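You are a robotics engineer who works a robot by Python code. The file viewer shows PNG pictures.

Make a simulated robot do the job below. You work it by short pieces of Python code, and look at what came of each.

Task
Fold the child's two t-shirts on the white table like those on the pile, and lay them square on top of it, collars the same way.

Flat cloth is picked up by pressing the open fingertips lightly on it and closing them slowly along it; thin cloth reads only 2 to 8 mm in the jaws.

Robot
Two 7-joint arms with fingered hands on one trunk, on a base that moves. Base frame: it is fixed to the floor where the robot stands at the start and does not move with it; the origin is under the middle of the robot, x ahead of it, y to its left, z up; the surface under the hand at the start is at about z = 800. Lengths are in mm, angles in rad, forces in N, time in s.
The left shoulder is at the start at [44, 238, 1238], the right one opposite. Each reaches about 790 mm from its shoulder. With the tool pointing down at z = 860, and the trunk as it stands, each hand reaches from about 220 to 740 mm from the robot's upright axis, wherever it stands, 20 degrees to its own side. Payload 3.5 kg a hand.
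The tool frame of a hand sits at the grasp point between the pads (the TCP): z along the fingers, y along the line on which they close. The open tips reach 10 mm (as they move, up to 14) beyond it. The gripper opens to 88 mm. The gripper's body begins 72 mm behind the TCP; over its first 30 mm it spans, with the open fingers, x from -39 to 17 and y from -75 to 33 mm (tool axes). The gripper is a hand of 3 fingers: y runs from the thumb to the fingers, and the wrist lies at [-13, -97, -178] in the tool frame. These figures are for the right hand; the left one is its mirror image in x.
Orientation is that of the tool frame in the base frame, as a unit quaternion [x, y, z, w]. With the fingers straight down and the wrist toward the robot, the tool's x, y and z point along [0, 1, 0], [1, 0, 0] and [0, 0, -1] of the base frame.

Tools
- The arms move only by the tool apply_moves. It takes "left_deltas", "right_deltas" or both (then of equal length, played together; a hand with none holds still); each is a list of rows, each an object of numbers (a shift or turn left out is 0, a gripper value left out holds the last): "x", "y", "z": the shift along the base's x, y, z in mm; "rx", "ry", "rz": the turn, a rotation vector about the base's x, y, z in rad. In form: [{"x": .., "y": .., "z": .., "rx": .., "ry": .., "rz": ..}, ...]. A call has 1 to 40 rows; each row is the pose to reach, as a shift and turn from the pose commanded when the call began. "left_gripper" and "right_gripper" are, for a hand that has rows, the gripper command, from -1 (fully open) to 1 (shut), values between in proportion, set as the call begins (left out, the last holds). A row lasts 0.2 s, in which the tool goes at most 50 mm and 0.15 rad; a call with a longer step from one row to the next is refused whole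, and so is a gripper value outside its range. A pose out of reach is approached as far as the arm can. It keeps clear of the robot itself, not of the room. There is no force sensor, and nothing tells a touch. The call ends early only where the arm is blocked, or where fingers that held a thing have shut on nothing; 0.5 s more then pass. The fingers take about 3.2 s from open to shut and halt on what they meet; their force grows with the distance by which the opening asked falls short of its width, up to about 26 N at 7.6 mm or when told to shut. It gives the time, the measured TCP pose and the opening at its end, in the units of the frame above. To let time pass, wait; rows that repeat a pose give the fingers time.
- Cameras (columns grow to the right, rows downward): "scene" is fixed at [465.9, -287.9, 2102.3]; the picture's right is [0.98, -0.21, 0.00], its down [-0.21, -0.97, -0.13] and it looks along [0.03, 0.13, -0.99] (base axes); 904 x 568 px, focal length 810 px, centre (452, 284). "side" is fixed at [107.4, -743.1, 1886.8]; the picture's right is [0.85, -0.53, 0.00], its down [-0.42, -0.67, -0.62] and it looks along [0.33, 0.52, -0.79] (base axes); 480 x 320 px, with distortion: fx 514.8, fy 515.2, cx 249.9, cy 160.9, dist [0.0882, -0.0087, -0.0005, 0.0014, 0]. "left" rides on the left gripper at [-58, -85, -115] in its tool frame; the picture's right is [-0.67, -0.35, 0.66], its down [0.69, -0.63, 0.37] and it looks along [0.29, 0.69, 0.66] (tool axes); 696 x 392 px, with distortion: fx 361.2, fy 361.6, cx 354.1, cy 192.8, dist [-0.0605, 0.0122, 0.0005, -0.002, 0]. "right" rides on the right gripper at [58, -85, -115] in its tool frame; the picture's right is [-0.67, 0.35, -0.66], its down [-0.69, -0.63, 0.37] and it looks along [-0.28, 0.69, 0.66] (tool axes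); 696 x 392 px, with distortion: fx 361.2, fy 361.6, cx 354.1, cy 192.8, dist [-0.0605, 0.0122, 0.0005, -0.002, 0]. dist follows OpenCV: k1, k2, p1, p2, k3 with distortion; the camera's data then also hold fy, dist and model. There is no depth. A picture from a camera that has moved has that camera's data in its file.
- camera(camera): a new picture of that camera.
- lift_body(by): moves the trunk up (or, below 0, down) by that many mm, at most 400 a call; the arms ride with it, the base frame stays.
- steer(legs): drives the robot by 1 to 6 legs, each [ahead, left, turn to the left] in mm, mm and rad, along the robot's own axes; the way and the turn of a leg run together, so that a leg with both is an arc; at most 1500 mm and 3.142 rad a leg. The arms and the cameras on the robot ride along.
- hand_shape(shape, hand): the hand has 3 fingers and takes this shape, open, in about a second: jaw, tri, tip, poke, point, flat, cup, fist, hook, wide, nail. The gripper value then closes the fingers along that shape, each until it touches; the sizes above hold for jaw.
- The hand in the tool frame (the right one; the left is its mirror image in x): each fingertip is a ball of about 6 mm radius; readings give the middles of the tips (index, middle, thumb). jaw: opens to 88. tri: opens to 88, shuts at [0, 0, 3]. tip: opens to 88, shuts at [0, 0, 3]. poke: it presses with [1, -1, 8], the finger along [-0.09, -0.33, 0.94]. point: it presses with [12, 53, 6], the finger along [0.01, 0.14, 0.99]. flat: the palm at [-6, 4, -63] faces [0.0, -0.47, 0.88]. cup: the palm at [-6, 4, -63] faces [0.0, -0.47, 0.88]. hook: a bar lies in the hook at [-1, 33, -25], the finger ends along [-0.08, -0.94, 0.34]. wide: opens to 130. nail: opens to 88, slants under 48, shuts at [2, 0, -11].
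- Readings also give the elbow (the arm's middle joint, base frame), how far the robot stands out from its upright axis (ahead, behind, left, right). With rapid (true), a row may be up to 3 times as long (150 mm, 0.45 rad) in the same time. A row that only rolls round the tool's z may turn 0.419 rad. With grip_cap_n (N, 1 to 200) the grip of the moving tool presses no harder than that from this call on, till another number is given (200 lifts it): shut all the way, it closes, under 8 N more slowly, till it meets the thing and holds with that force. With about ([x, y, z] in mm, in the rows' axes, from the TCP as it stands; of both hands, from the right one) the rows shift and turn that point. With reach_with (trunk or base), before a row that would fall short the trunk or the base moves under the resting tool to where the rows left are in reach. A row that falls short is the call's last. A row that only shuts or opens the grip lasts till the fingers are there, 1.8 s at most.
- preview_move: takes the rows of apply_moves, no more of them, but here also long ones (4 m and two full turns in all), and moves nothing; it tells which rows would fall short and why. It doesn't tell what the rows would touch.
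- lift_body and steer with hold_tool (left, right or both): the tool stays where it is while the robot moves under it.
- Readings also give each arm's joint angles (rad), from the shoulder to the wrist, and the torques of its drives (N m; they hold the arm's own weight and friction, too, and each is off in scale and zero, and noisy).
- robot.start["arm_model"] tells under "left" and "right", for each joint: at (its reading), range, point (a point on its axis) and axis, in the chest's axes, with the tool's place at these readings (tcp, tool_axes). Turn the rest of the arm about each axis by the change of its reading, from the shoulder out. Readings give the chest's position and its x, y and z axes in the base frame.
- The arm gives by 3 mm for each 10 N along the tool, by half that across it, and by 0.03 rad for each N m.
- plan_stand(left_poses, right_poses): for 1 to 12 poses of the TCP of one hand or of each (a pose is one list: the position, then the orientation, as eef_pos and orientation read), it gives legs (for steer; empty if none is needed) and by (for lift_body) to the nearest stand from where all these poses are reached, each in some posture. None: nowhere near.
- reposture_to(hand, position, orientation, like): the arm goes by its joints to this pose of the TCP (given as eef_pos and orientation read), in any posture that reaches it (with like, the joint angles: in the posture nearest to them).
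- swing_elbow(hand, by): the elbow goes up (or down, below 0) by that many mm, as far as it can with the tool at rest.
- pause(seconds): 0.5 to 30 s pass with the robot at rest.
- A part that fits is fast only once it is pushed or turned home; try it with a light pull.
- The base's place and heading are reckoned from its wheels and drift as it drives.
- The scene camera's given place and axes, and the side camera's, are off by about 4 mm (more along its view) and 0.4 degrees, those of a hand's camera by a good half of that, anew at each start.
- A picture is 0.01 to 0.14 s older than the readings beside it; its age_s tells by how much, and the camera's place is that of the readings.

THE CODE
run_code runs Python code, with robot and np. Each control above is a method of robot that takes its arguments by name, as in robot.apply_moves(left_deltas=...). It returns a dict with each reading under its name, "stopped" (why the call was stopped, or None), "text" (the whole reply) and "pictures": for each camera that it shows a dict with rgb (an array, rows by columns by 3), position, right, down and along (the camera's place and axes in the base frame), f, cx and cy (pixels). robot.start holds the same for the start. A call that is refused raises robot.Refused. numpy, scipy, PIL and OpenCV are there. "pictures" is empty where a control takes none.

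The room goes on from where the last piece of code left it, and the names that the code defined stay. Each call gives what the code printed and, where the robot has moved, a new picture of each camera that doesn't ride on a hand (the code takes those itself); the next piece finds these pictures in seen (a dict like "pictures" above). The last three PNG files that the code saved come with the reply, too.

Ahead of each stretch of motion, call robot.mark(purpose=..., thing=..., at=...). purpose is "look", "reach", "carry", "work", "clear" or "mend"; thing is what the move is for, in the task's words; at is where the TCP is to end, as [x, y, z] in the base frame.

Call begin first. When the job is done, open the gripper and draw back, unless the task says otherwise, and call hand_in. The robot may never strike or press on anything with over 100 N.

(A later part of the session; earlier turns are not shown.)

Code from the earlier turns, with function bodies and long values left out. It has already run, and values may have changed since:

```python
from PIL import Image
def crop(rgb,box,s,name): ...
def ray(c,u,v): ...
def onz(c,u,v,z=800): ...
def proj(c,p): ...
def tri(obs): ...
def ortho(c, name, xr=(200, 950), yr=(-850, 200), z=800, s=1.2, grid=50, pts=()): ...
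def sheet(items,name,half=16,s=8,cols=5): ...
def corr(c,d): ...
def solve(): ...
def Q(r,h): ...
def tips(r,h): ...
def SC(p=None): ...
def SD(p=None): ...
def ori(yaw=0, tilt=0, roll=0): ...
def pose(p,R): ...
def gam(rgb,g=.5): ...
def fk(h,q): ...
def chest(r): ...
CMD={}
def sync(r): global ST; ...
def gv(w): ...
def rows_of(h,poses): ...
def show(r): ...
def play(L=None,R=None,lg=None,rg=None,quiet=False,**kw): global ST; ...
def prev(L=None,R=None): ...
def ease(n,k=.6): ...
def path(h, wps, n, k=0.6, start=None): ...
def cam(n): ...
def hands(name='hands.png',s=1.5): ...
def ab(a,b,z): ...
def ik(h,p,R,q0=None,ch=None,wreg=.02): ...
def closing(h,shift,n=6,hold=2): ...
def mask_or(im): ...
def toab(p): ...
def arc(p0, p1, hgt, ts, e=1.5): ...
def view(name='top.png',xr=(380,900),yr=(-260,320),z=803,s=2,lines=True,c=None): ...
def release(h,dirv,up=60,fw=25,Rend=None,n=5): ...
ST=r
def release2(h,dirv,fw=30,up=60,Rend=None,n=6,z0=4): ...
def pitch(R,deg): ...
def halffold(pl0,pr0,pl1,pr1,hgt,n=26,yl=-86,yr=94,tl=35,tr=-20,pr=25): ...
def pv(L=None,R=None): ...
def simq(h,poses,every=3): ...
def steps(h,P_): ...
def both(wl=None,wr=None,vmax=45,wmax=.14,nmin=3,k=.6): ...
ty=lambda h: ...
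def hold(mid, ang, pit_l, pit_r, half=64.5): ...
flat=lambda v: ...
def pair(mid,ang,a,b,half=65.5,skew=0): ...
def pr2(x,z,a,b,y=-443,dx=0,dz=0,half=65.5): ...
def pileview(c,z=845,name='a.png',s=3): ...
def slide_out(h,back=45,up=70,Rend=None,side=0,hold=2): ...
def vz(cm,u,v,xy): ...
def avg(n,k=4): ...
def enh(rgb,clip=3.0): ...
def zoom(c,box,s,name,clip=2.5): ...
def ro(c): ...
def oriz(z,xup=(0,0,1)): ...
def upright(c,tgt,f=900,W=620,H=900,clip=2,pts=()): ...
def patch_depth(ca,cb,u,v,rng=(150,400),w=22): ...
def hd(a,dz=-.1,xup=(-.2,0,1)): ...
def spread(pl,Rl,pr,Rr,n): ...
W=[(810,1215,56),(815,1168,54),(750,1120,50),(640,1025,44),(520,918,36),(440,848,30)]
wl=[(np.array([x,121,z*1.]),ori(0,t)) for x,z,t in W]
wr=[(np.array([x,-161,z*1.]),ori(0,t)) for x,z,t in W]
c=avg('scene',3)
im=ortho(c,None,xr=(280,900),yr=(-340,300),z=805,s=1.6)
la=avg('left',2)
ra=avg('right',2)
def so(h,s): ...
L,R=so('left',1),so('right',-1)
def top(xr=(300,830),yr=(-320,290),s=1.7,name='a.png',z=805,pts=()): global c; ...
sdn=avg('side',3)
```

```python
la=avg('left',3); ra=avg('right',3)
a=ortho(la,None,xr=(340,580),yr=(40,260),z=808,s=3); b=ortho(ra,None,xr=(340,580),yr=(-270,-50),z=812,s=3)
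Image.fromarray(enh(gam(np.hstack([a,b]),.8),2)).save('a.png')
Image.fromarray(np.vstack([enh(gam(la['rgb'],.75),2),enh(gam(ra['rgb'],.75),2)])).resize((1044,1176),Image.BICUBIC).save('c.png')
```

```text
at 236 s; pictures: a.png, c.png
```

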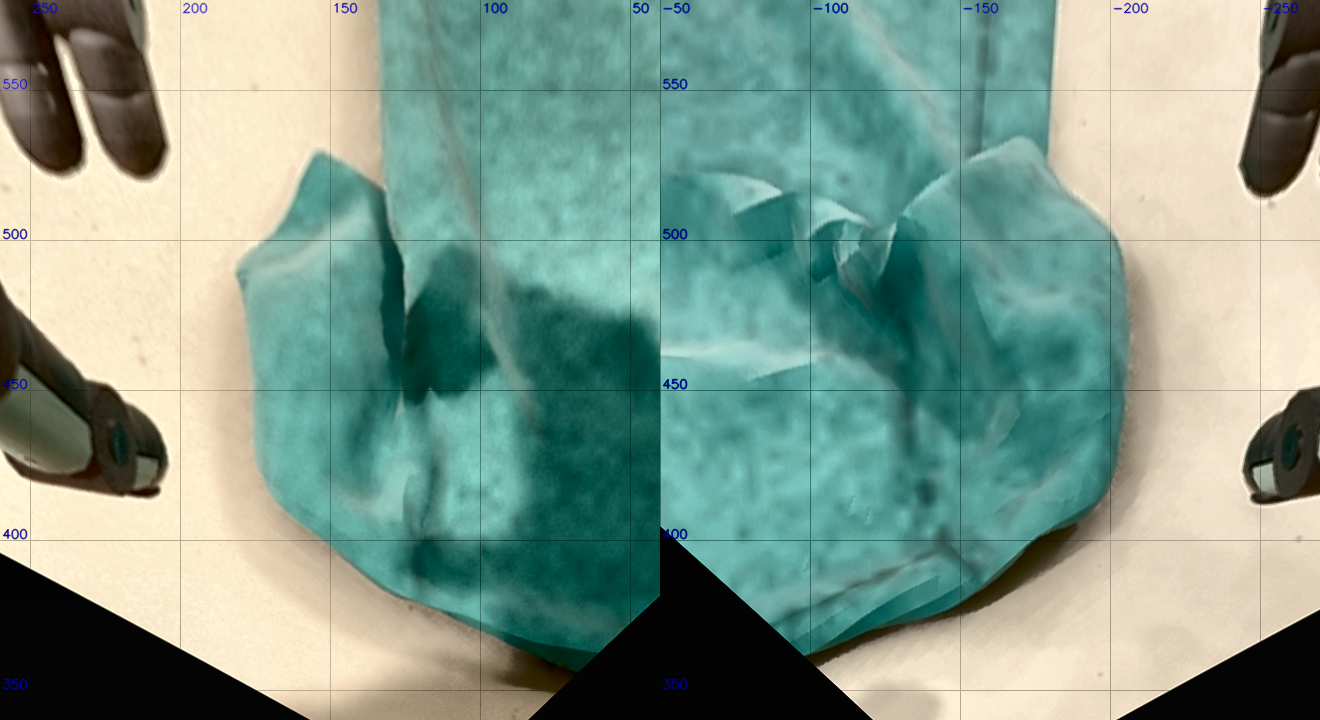

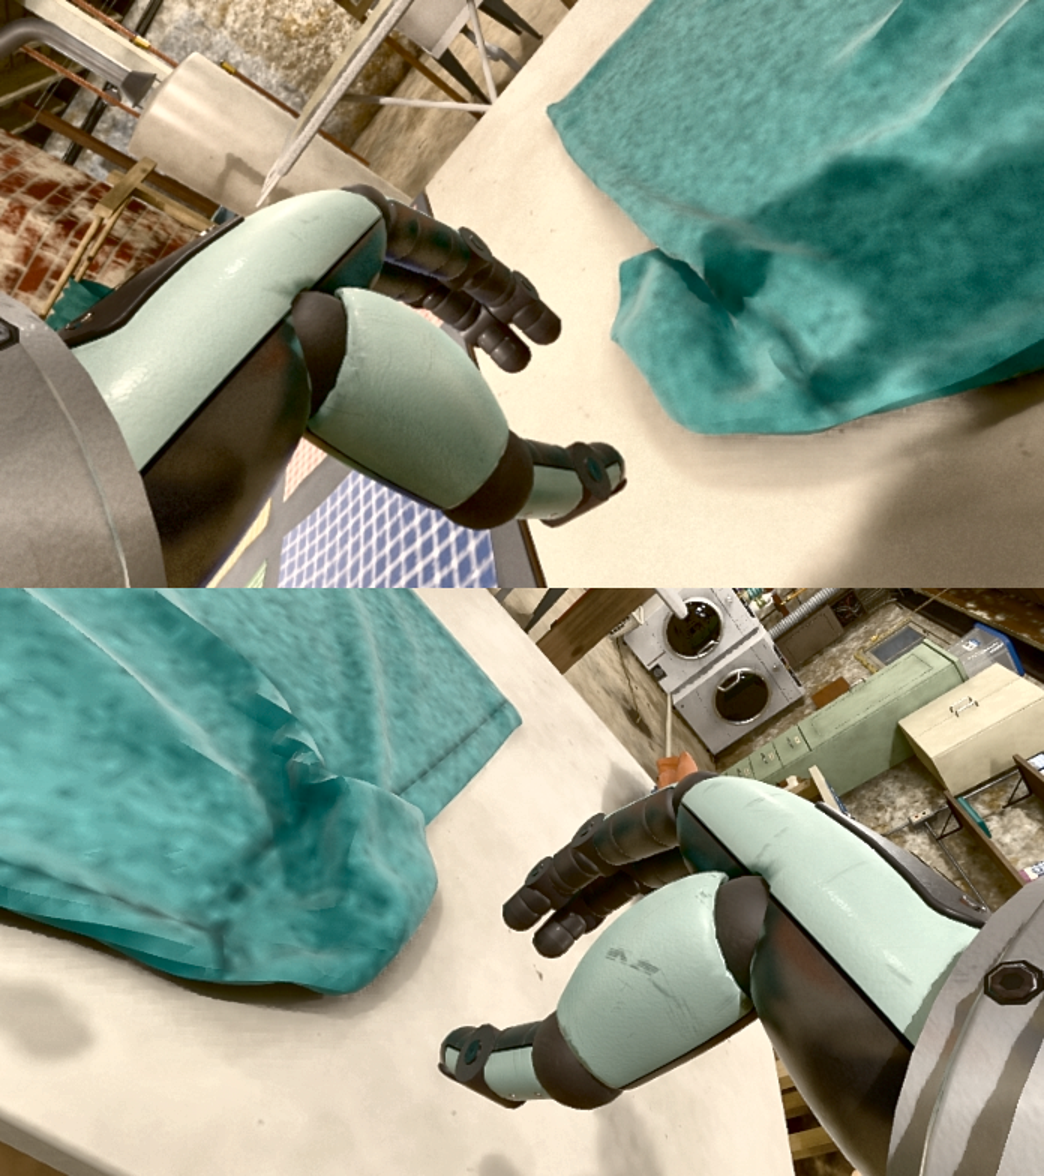

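```python
Gl=np.array([503,168,808.]); Gr=np.array([501,-198,808.]); Rl=ori(22,0); Rr=ori(-18,0)
L,R=both([(Gl+[-12,0,48],Rl),(Gl+[0,0,24],Rl)],[(Gr+[-12,0,48],Rr),(Gr+[0,0,24],Rr)],vmax=35)
print(pv(L,R)); simq('left',L,9); simq('right',R,9)
robot.mark(purpose='reach',thing='teal t-shirt sleeves',at=Gr.tolist())
r=play(L,R,lg=gv(34),rg=gv(34))
la=avg('left',2); ra=avg('right',2)
tl=tips(r,'left'); tr=tips(r,'right'); tl[:,2]=808; tr[:,2]=808
a=ortho(la,None,xr=(400,580),yr=(80,240),z=808,s=4,pts=tl); b=ortho(ra,None,xr=(400,580),yr=(-260,-100),z=810,s=4,pts=tr)
Image.fromarray(enh(gam(np.hstack([a,b]),.8),2)).save('a.png')
Image.fromarray(np.vstack([enh(gam(la['rgb'],.75),2),enh(gam(ra['rgb'],.75),2)])).resize((1044,1176),Image.BICUBIC).save('c.png')
```

```text
every row is in reach
left 5 [ 0.61  0.72 -0.86  1.88  0.81 -1.84  1.99] 0.0 [ 241.  377. 1013.]
right 5 [ 0.62  0.66 -0.86  1.86  0.77 -1.81  1.9 ] 0.0 [ 237. -413. 1004.]
t 237.3 stopped None
  left [502.9, 167.0, 832.2] err [-0.1 -1.   0.2] rot 0.002 w 34.6 elbow [240.0, 378.0, 1013.0] tipz [829.1 829.3 829.7]
  right [500.3, -199.2, 832.0] err [-0.7 -1.2  0. ] rot 0.005 w 34.3 elbow [235.0, -415.0, 1002.0] tipz [829.3 829.3 828.9]
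at 237 s; pictures: scene, side, a.png, c.png
```

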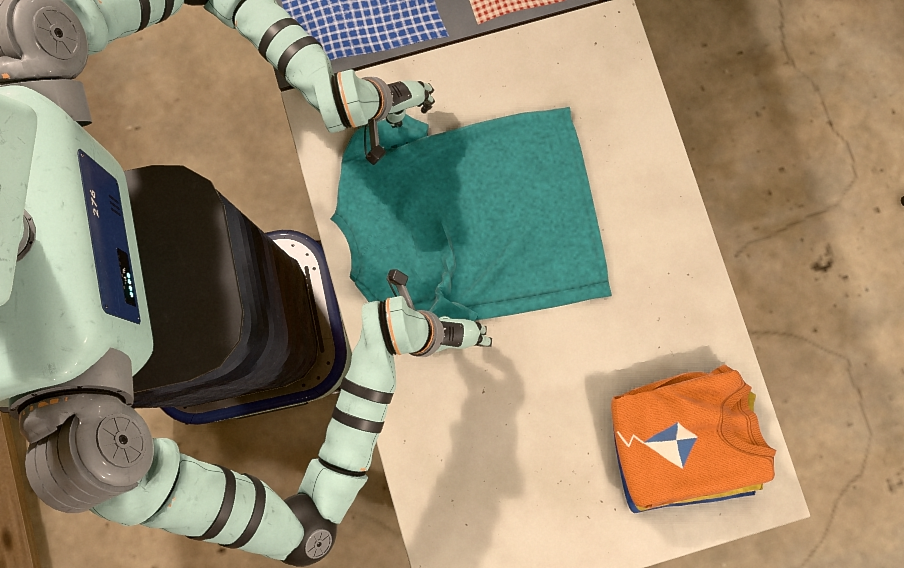

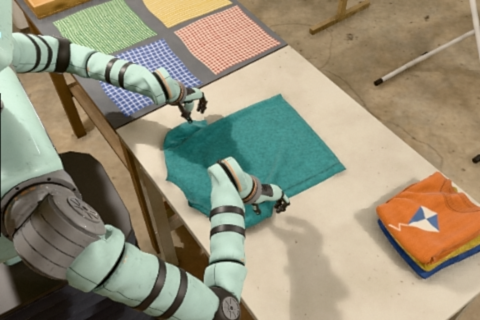

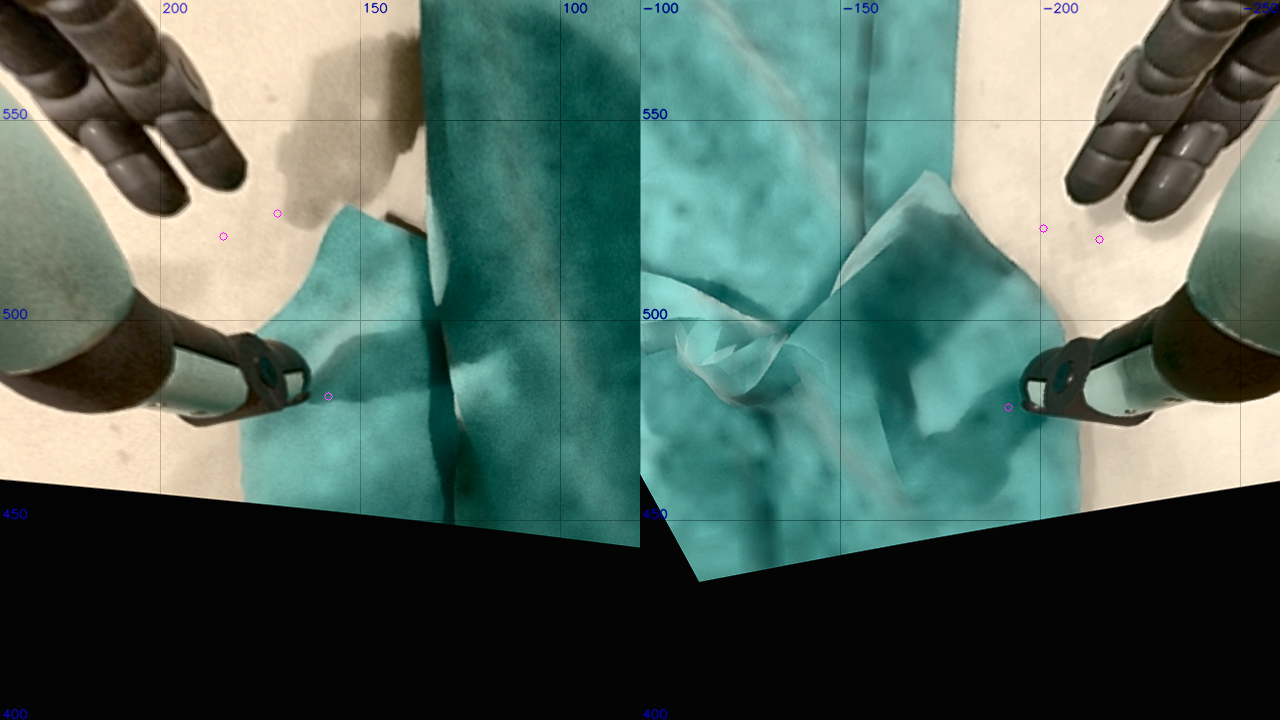

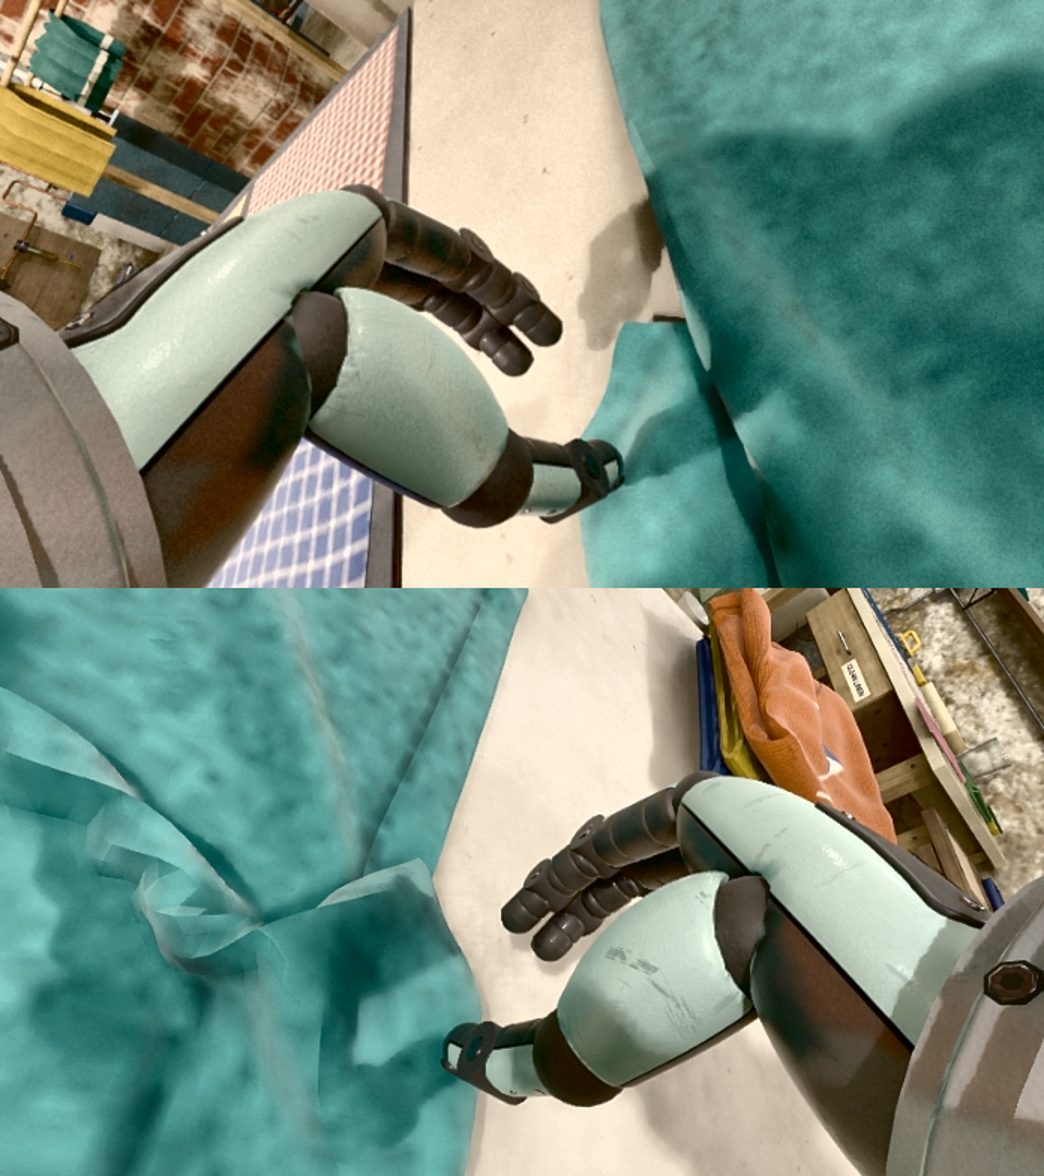

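```python
Gl=np.array([503,168,808.]); Gr=np.array([502,-198,808.])
L,R=both([(Gl,Rl)],[(Gr,Rr)],vmax=12)
r=play(L,R,quiet=True)
r=play(closing('left',-ty('left')*13,n=5,hold=3),closing('right',-ty('right')*13,n=5,hold=3),lg=1,rg=1)
robot.mark(purpose='work',thing='teal t-shirt sleeves',at=[455,-238,824])
pl=CMD['left'][0]; pr=CMD['right'][0]
L,R=both([(pl+[-6,12,18],Rl),(np.array([462,200,826.]),Rl)],[(pr+[-6,-12,18],Rr),(np.array([458,-232,826.]),Rr)],vmax=18)
r=play(L,R)
top(); sdn=avg('side',3); zoom(sdn,(130,70,380,250),4,'b.png')
la=avg('left',2); ra=avg('right',2)
Image.fromarray(np.vstack([enh(gam(la['rgb'],.75),2),enh(gam(ra['rgb'],.75),2)])).resize((1044,1176),Image.BICUBIC).save('c.png')
```

```text
t 240.4 stopped None
  left [490.3, 161.0, 810.9] err [-0.6 -2.1  2.9] rot 0.005 w 0.0 elbow [231.0, 373.0, 1003.0] tipz [807.4 808.8 809.8]
  right [488.9, -195.3, 811.0] err [-0.7 -1.3  3. ] rot 0.007 w 0.0 elbow [228.0, -414.0, 996.0] tipz [808.  807.1 809.3]
t 241.7 stopped None
  left [461.7, 198.5, 826.0] err [-0.3 -1.5  0. ] rot 0.004 w 0.0 elbow [204.0, 412.0, 1019.0] tipz [822.5 822.5 824.9]
  right [457.4, -233.7, 825.9] err [-0.6 -1.7 -0.1] rot 0.005 w 0.0 elbow [198.0, -454.0, 1009.0] tipz [822.9 822.8 822.9]
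at 242 s; pictures: scene, side, a.png, b.png, c.png
```

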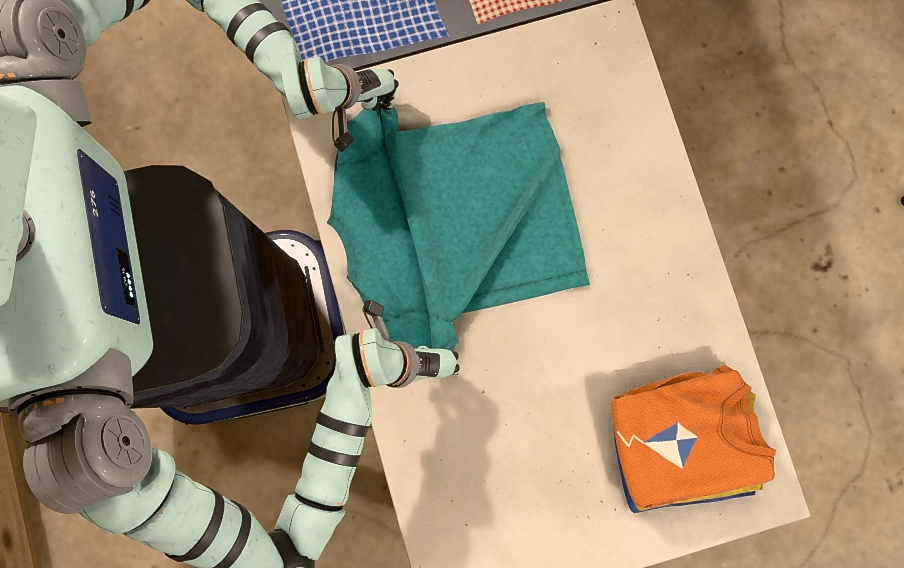

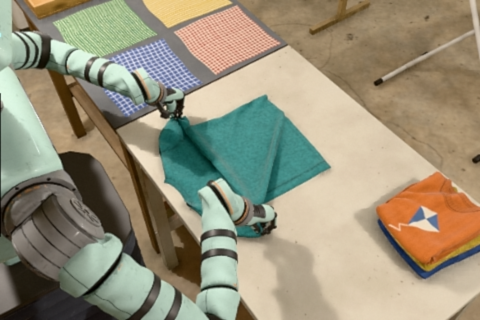

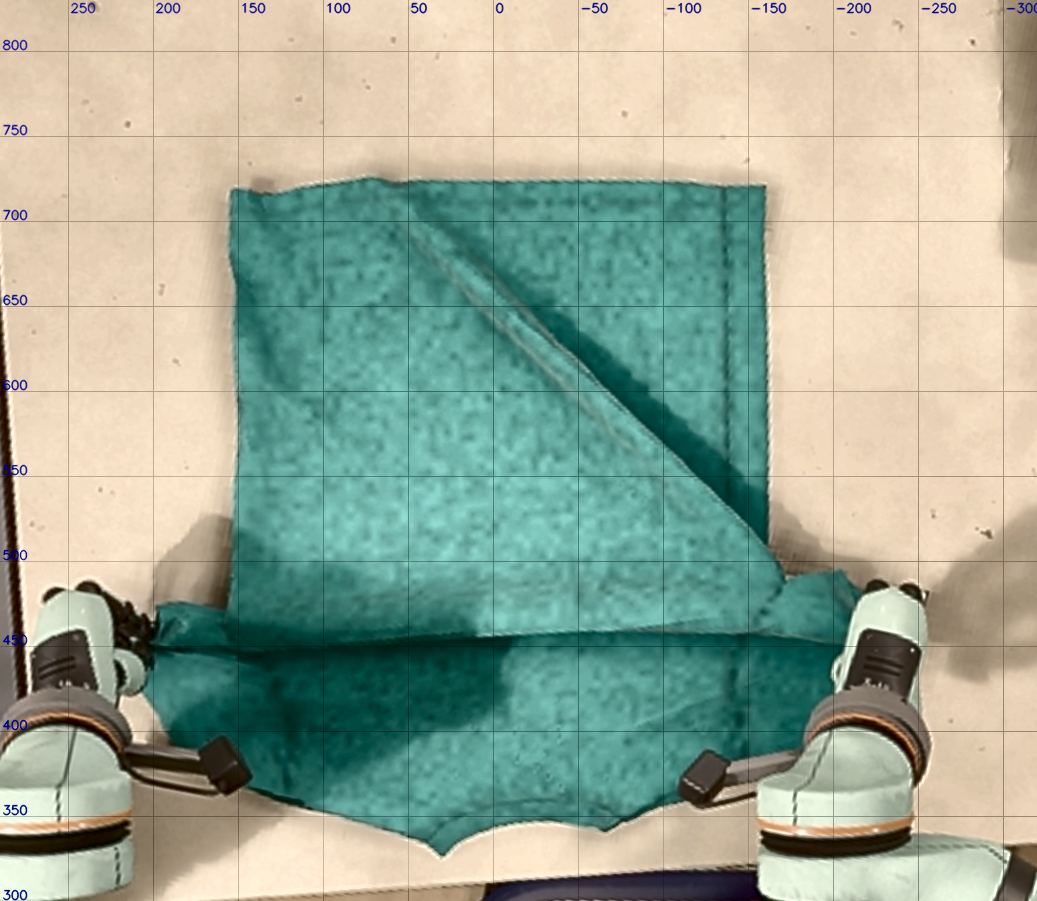

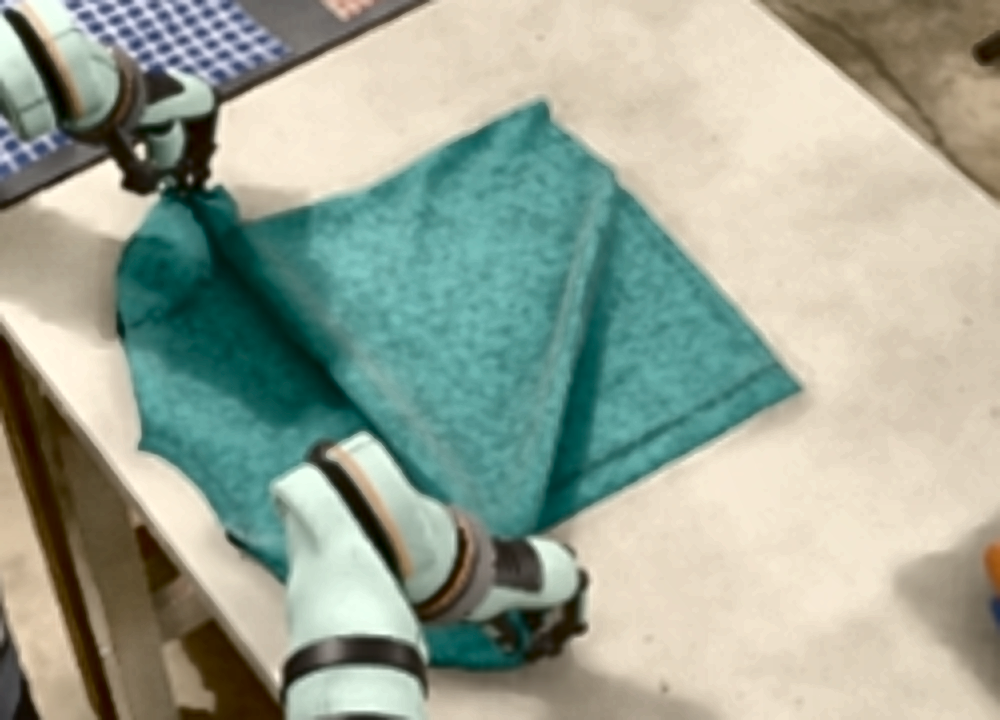

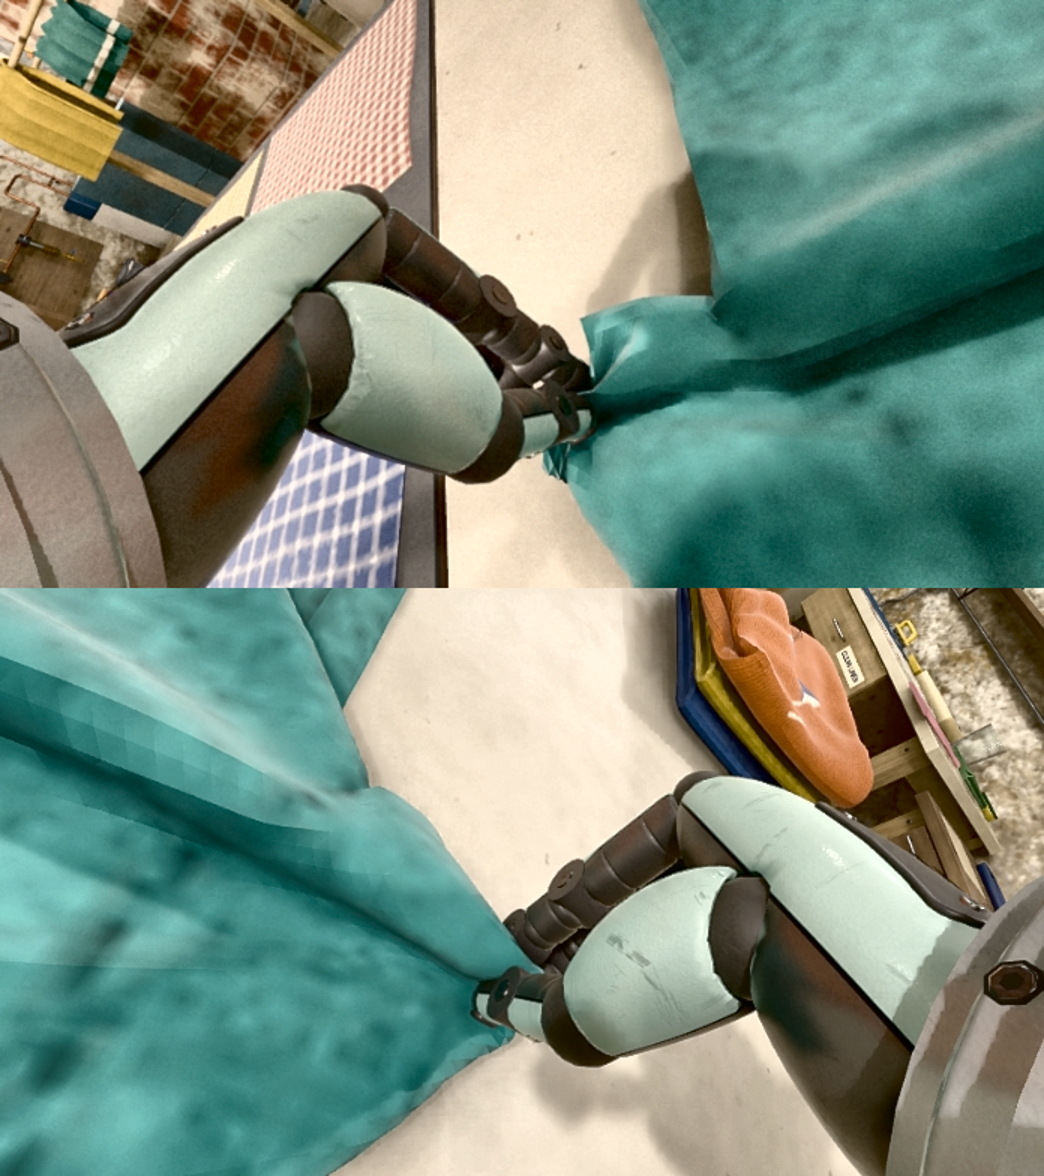

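```python
L,R=both([(np.array([497,203,820.]),Rl)],[(np.array([497,-228,820.]),Rr)],vmax=14)
r=play(L,R)
top(); sdn=avg('side',3); zoom(sdn,(130,70,380,250),4,'b.png')
```

```text
t 243.1 stopped None
  left [496.6, 201.5, 820.2] err [-0.4 -1.5  0.2] rot 0.002 w 0.0 elbow [222.0, 402.0, 1021.0] tipz [816.7 816.7 819.1]
  right [496.6, -228.9, 820.1] err [-0.4 -0.9  0.1] rot 0.005 w 0.0 elbow [222.0, -438.0, 1010.0] tipz [817.1 817.  817.1]
at 243 s; pictures: scene, side, a.png, b.png
```

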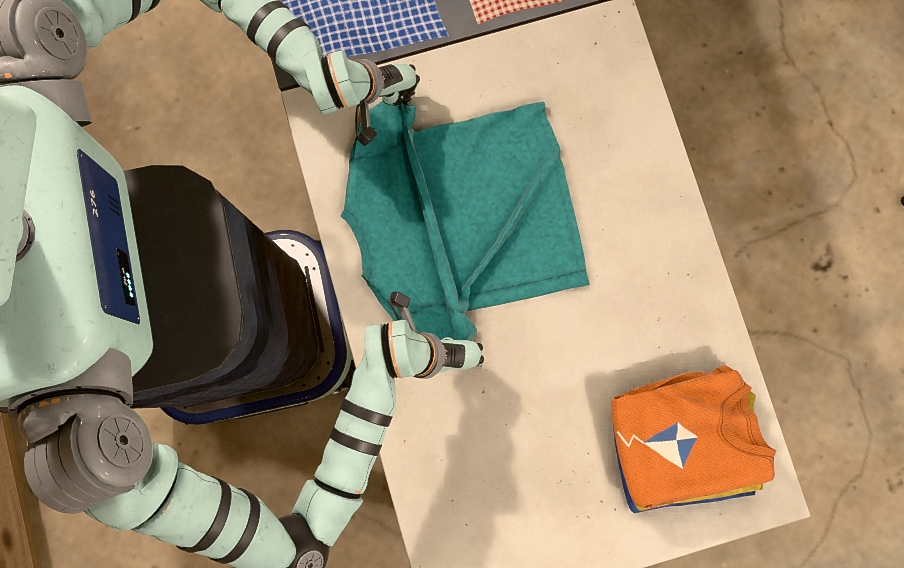

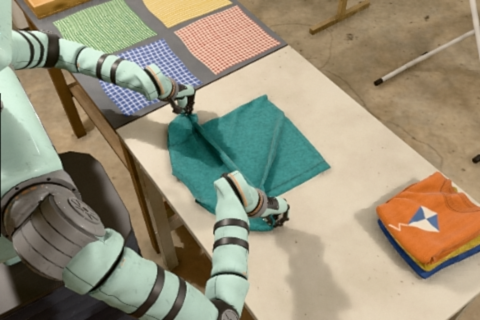

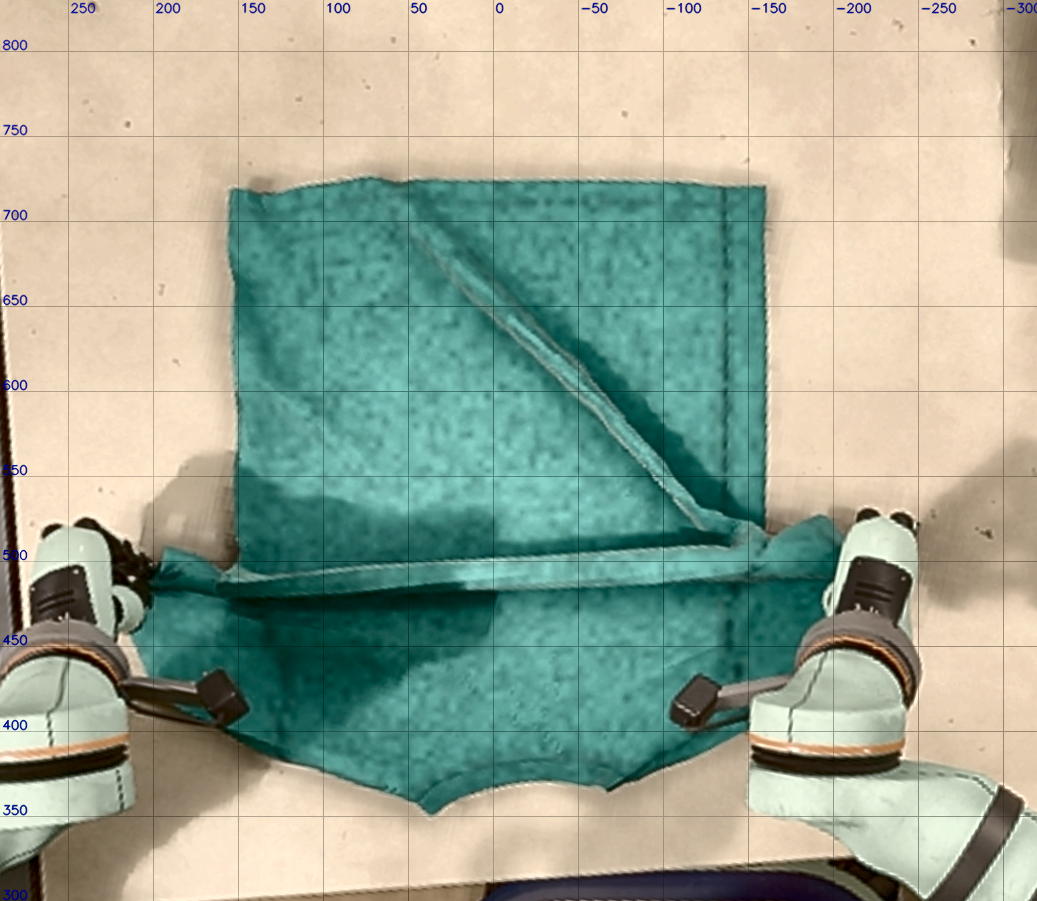

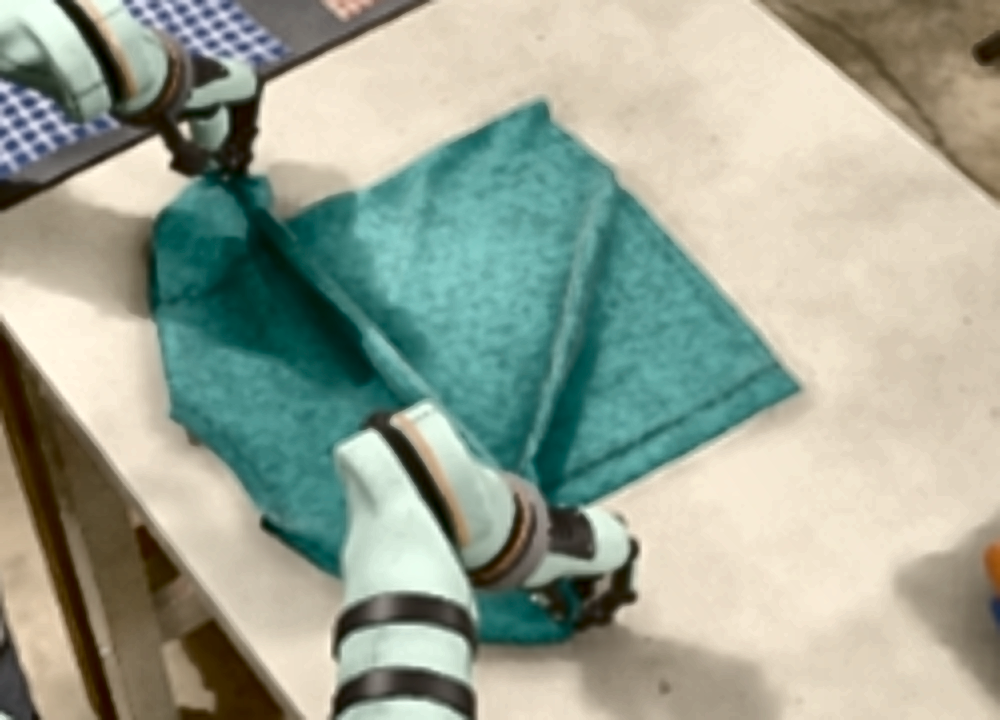

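```python
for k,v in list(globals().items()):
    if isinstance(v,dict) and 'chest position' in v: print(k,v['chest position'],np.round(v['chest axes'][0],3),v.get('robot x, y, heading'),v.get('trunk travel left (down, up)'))
P7=lambda p,R_: list(map(float,p))+R_.as_quat().tolist()
for yw,t in ((80,0),(65,0),(50,0)):
    print(yw,robot.plan_stand(left_poses=[P7((770,135,808),ori(-yw,t)),P7((770,-10,825),ori(-yw,-15))],right_poses=[P7((770,-150,808),ori(yw,t)),P7((770,-20,825),ori(yw,-15))])['text'])
```

```text
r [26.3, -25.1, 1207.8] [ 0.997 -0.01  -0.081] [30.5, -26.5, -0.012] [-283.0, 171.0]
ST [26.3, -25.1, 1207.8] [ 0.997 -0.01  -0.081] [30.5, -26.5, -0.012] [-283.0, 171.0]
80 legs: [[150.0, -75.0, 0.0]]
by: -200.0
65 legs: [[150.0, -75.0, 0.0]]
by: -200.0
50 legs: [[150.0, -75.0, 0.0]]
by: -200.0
at 243 s; pictures: scene, side
```

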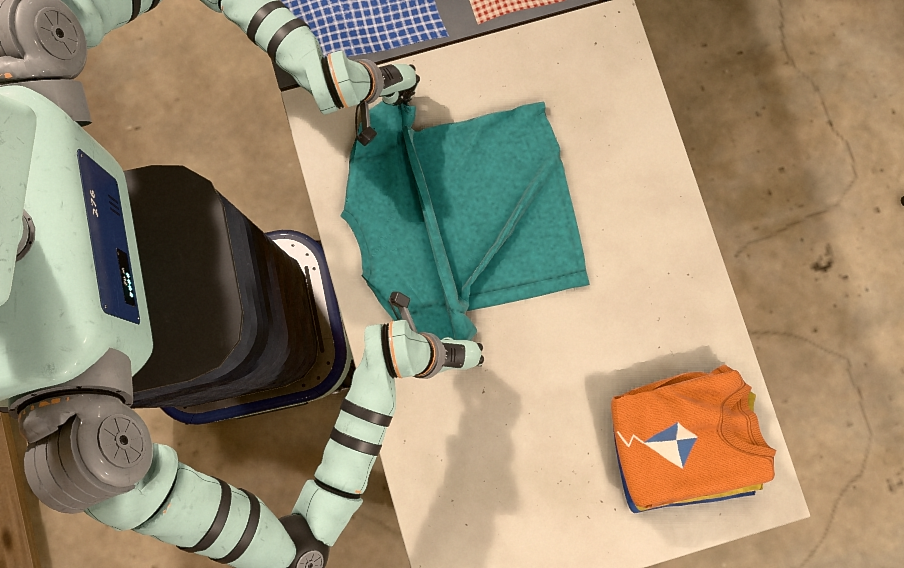

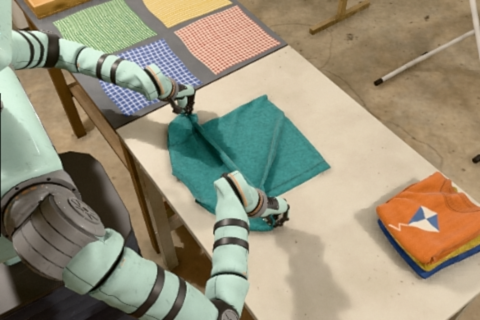

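```python
robot.mark(purpose='clear',thing='teal t-shirt sleeves',at=[575,-185,905])
def rel(h,s,end,Rend):
    p,R_=CMD[h]; rows=[(p+[0,0,-2],R_),(p+[0,0,-3],R_),(p+[0,s*2,-2],R_),(p+[0,s*5,3],R_)]
    return rows+path(h,[(p+[4,s*10,40],R_),(np.array(end,float),Rend)],11,start=rows[-1])
L,R=rel('left',1,(575,175,905),ori(-35,8)),rel('right',-1,(575,-185,905),ori(35,8))
print(pv(L,R),steps('left',L),steps('right',R))
r=play(L,R,lg=gv(36),rg=gv(36))
robot.mark(purpose='reach',thing='teal t-shirt hem',at=[707,-150,808])
r=robot.steer(legs=[[32,15,0.012]]); sync(r); show(r); print(r['robot x, y, heading'])
r=robot.lift_body(by=-165,hold_tool='both'); sync(r); show(r); print(r['chest position'],r['chest axes'],r['trunk travel left (down, up)'])
top(); sdn=avg('side',3); zoom(sdn,(130,70,380,250),4,'b.png')
```

```text
every row is in reach (np.float64(19.63387923633312), 0.1374513620238101) (np.float64(19.41822320689017), 0.1290473673557913)
t 246.9 stopped None
  left [575.2, 174.0, 904.7] err [ 0.2 -1.  -0.3] rot 0.004 w 35.4 elbow [260.0, 433.0, 1107.0] tipz [904.7 904.7 897.5]
  right [574.8, -186.7, 905.8] err [-0.2 -1.7  0.8] rot 0.007 w 35.9 elbow [271.0, -461.0, 1089.0] tipz [905.9 906.4 899.2]
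t 248.3 stopped None
  left [607.6, 195.8, 903.3] err [0. 0. 0.] rot 0.0 w 35.4 elbow [287.0, 451.0, 1107.0] tipz [903.3 903.2 896.1]
  right [610.9, -164.7, 904.3] err [0. 0. 0.] rot 0.0 w 35.9 elbow [307.0, -444.0, 1089.0] tipz [904.4 904.9 897.7]
[63.8, -10.0, 0.002]
t 251.5 stopped None
  left [605.5, 194.9, 905.8] err [0. 0. 0.] rot 0.0 w 35.4 elbow [325.0, 491.0, 1031.0] tipz [905.9 905.8 898.6]
  right [608.3, -165.6, 906.3] err [0. 0. 0.] rot 0.0 w 35.9 elbow [366.0, -484.0, 1006.0] tipz [906.5 907.1 899.6]
[124.2, -10.2, 1031.5] [[0.9554, 0.0006, -0.2952], [-0.0007, 1.0, -0.0002], [0.2952, 0.0004, 0.9554]] [-118.0, 336.0]
at 251 s; pictures: scene, side, a.png, b.png
```

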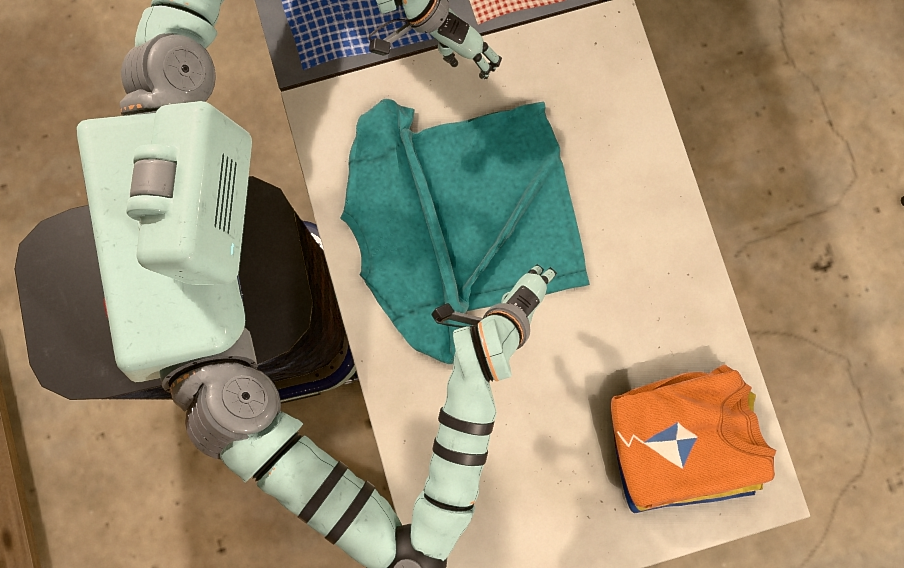

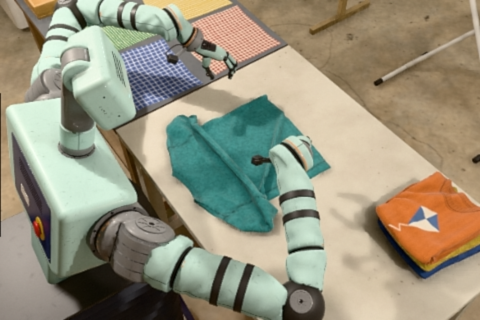

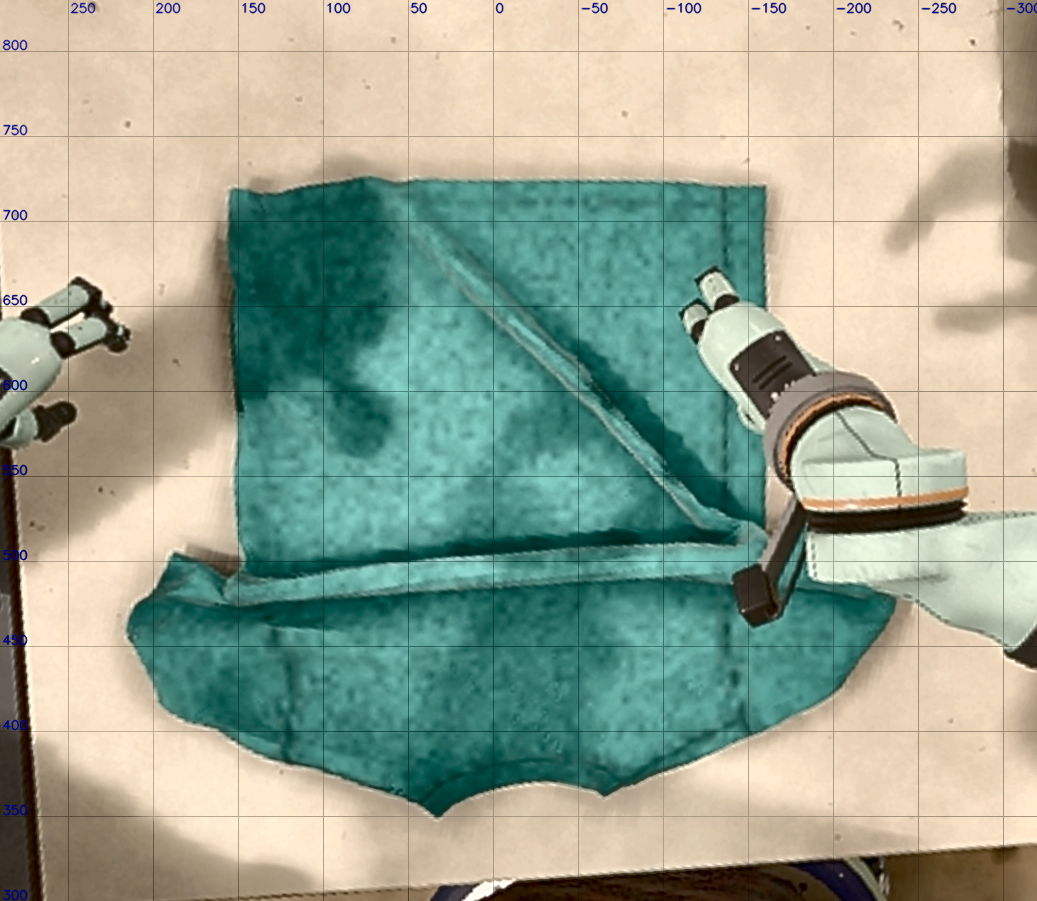

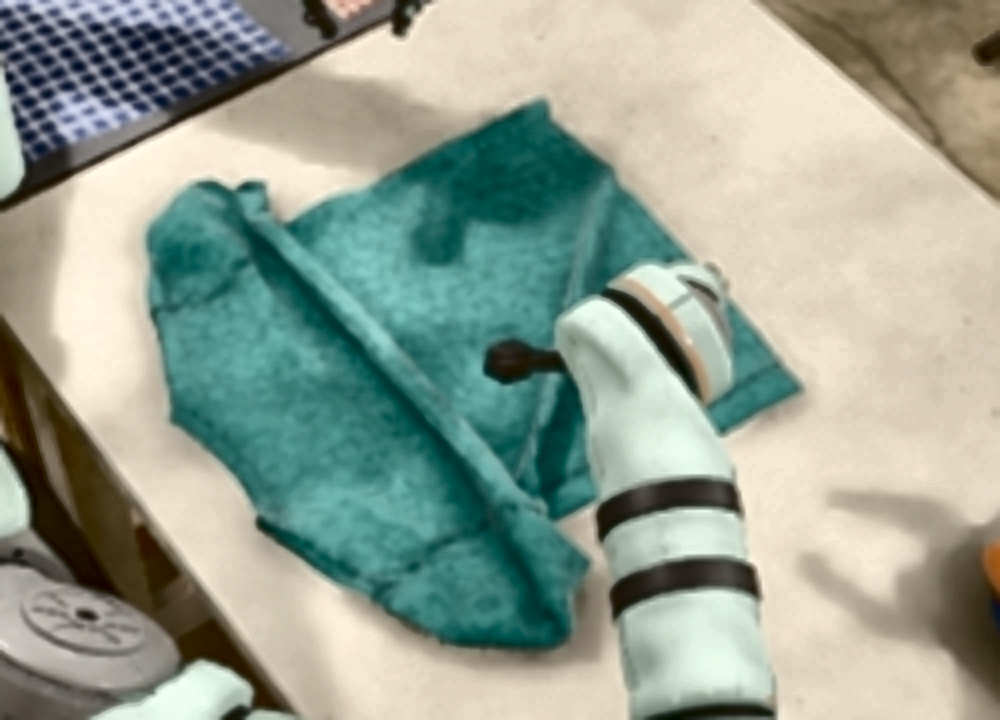

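```python
Gl=np.array([702,141,808.]); Gr=np.array([704,-147,808.]); Rl=ori(-72,0); Rr=ori(72,0)
L,R=both([(Gl+[-15,8,50],Rl),(Gl,Rl),(np.array([761,114,822.]),Rl)],[(Gr+[-15,-8,50],Rr),(Gr,Rr),(np.array([762,-146,822.]),Rr)],vmax=35)
print(pv(L,R)); simq('left',L,4); simq('right',R,4)
R2=R+[(np.array([762,-120,880.]),Rr),(np.array([762,-80,885.]),ori(72,-8)),(np.array([762,-40,860.]),ori(72,-16)),(np.array([762,-25,824.]),ori(72,-22))]
print(pv(None,R2)); simq('right',R2[-4:],1)
L2=L+path('left',[(np.array([700,80,900.]),Rl),(np.array([520,-150,900.]),ori(-80,0)),(np.array([480,-225,808.]),ori(-90,0))],16,start=L[-1])
print(pv(L2,None)); simq('left',L2,4)
```

```text
every row is in reach
left 3 [ 1.28  1.21 -0.71  1.81  1.89 -1.27  0.3 ] 0.0 [ 380.  454. 1002.]
left 7 [ 1.34  0.9  -0.76  1.35  2.07 -1.46 -0.24] 0.0 [431. 384. 961.]
left 11 [ 1.52  0.63 -0.77  0.83  2.06 -1.51 -0.45] 0.0 [471. 300. 975.]
right 3 [ 1.28  1.12 -0.68  1.81  1.83 -1.34  0.37] 0.0 [ 396. -455.  988.]
right 7 [ 1.33  0.85 -0.71  1.35  2.03 -1.51 -0.19] 0.0 [ 436. -393.  955.]
right 11 [ 1.5   0.64 -0.7   0.83  2.03 -1.56 -0.45] 0.0 [ 470. -323.  971.]
right hand would fall short: row 15, 16 (row 15: the arm is stretched; short by 12.0 mm and 0.035 rad
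right 0 [ 1.57  0.58 -0.58  0.83  1.98 -1.71 -0.3 ] 0.0 [ 478. -302.  991.]
right 1 [ 1.72  0.45 -0.66  0.64  1.92 -1.76 -0.25] 0.0 [ 487. -249. 1019.]
right 2 [ 1.94  0.24 -1.41  0.2   2.48 -1.61 -0.44] 5.0 [ 477. -163. 1050.]
right 3 [ 1.92  0.17 -1.55  0.2   2.49 -1.56 -0.41] 18.4 [ 473. -147. 1033.]
every row is in reach
left 3 [ 1.28  1.21 -0.71  1.81  1.89 -1.27  0.3 ] 0.0 [ 380.  454. 1002.]
left 7 [ 1.34  0.9  -0.76  1.35  2.07 -1.46 -0.24] 0.0 [431. 384. 961.]
left 11 [ 1.52  0.63 -0.77  0.83  2.06 -1.51 -0.45] 0.0 [471. 300. 975.]
left 15 [ 1.55  0.8  -0.8   1.28  2.1  -1.55 -0.07] 0.0 [ 462.  342. 1002.]
left 19 [ 1.59  0.71 -0.91  1.68  1.92 -1.44  0.33] 0.0 [ 472.  313. 1000.]
left 23 [ 1.72  0.39 -1.03  1.66  1.75 -1.4   0.56] 0.0 [ 485.  208. 1004.]
left 27 [ 1.6   0.17 -1.12  1.49  1.6  -1.27  0.36] 0.0 [467. 156. 950.]
at 251 s; pictures: scene, side
```

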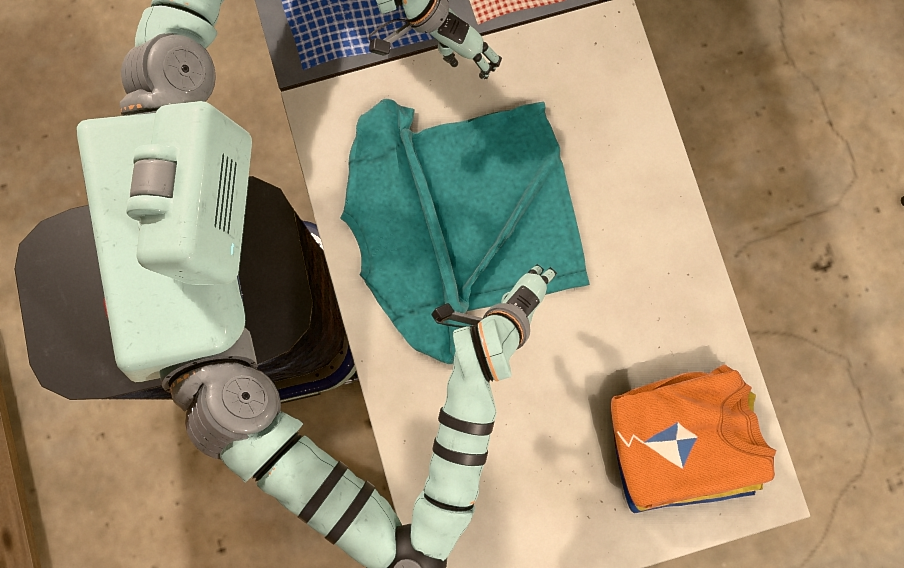

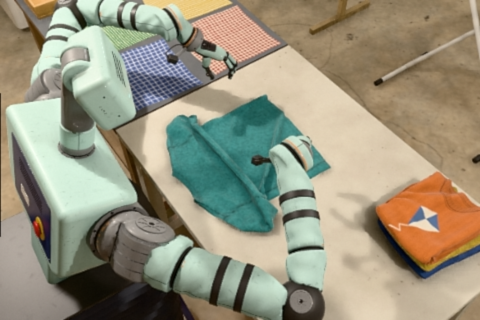

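```python
robot.mark(purpose='reach',thing='teal t-shirt hem',at=Gr.tolist())
L,R=both([(Gl+[-12,6,52],Rl),(Gl+[0,0,24],Rl)],[(Gr+[-12,-6,52],Rr),(Gr+[0,0,24],Rr)],vmax=35)
r=play(L,R)
def handviews(box_l,box_r,z=806,s=4):
    global la,ra
    la=avg('left',2); ra=avg('right',2)
    tl=tips(ST,'left'); tr=tips(ST,'right'); tl[:,2]=z; tr[:,2]=z
    a=ortho(la,None,xr=box_l[0],yr=box_l[1],z=z,s=s,pts=tl); b=ortho(ra,None,xr=box_r[0],yr=box_r[1],z=z,s=s,pts=tr)
    Image.fromarray(enh(gam(np.hstack([a,b]),.8),2)).save('a.png')
handviews(((620,780),(50,210)),((620,780),(-220,-60)))
```

```text
t 253.4 stopped None
  left [702.5, 140.6, 830.9] err [ 0.5 -0.4 -1.1] rot 0.005 w 35.4 elbow [434.0, 379.0, 968.0] tipz [827.6 827.5 827.3]
  right [705.0, -147.2, 830.6] err [ 1.  -0.2 -1.4] rot 0.007 w 35.9 elbow [440.0, -388.0, 961.0] tipz [827.5 827.8 827.3]
at 253 s; pictures: scene, side, a.png
```

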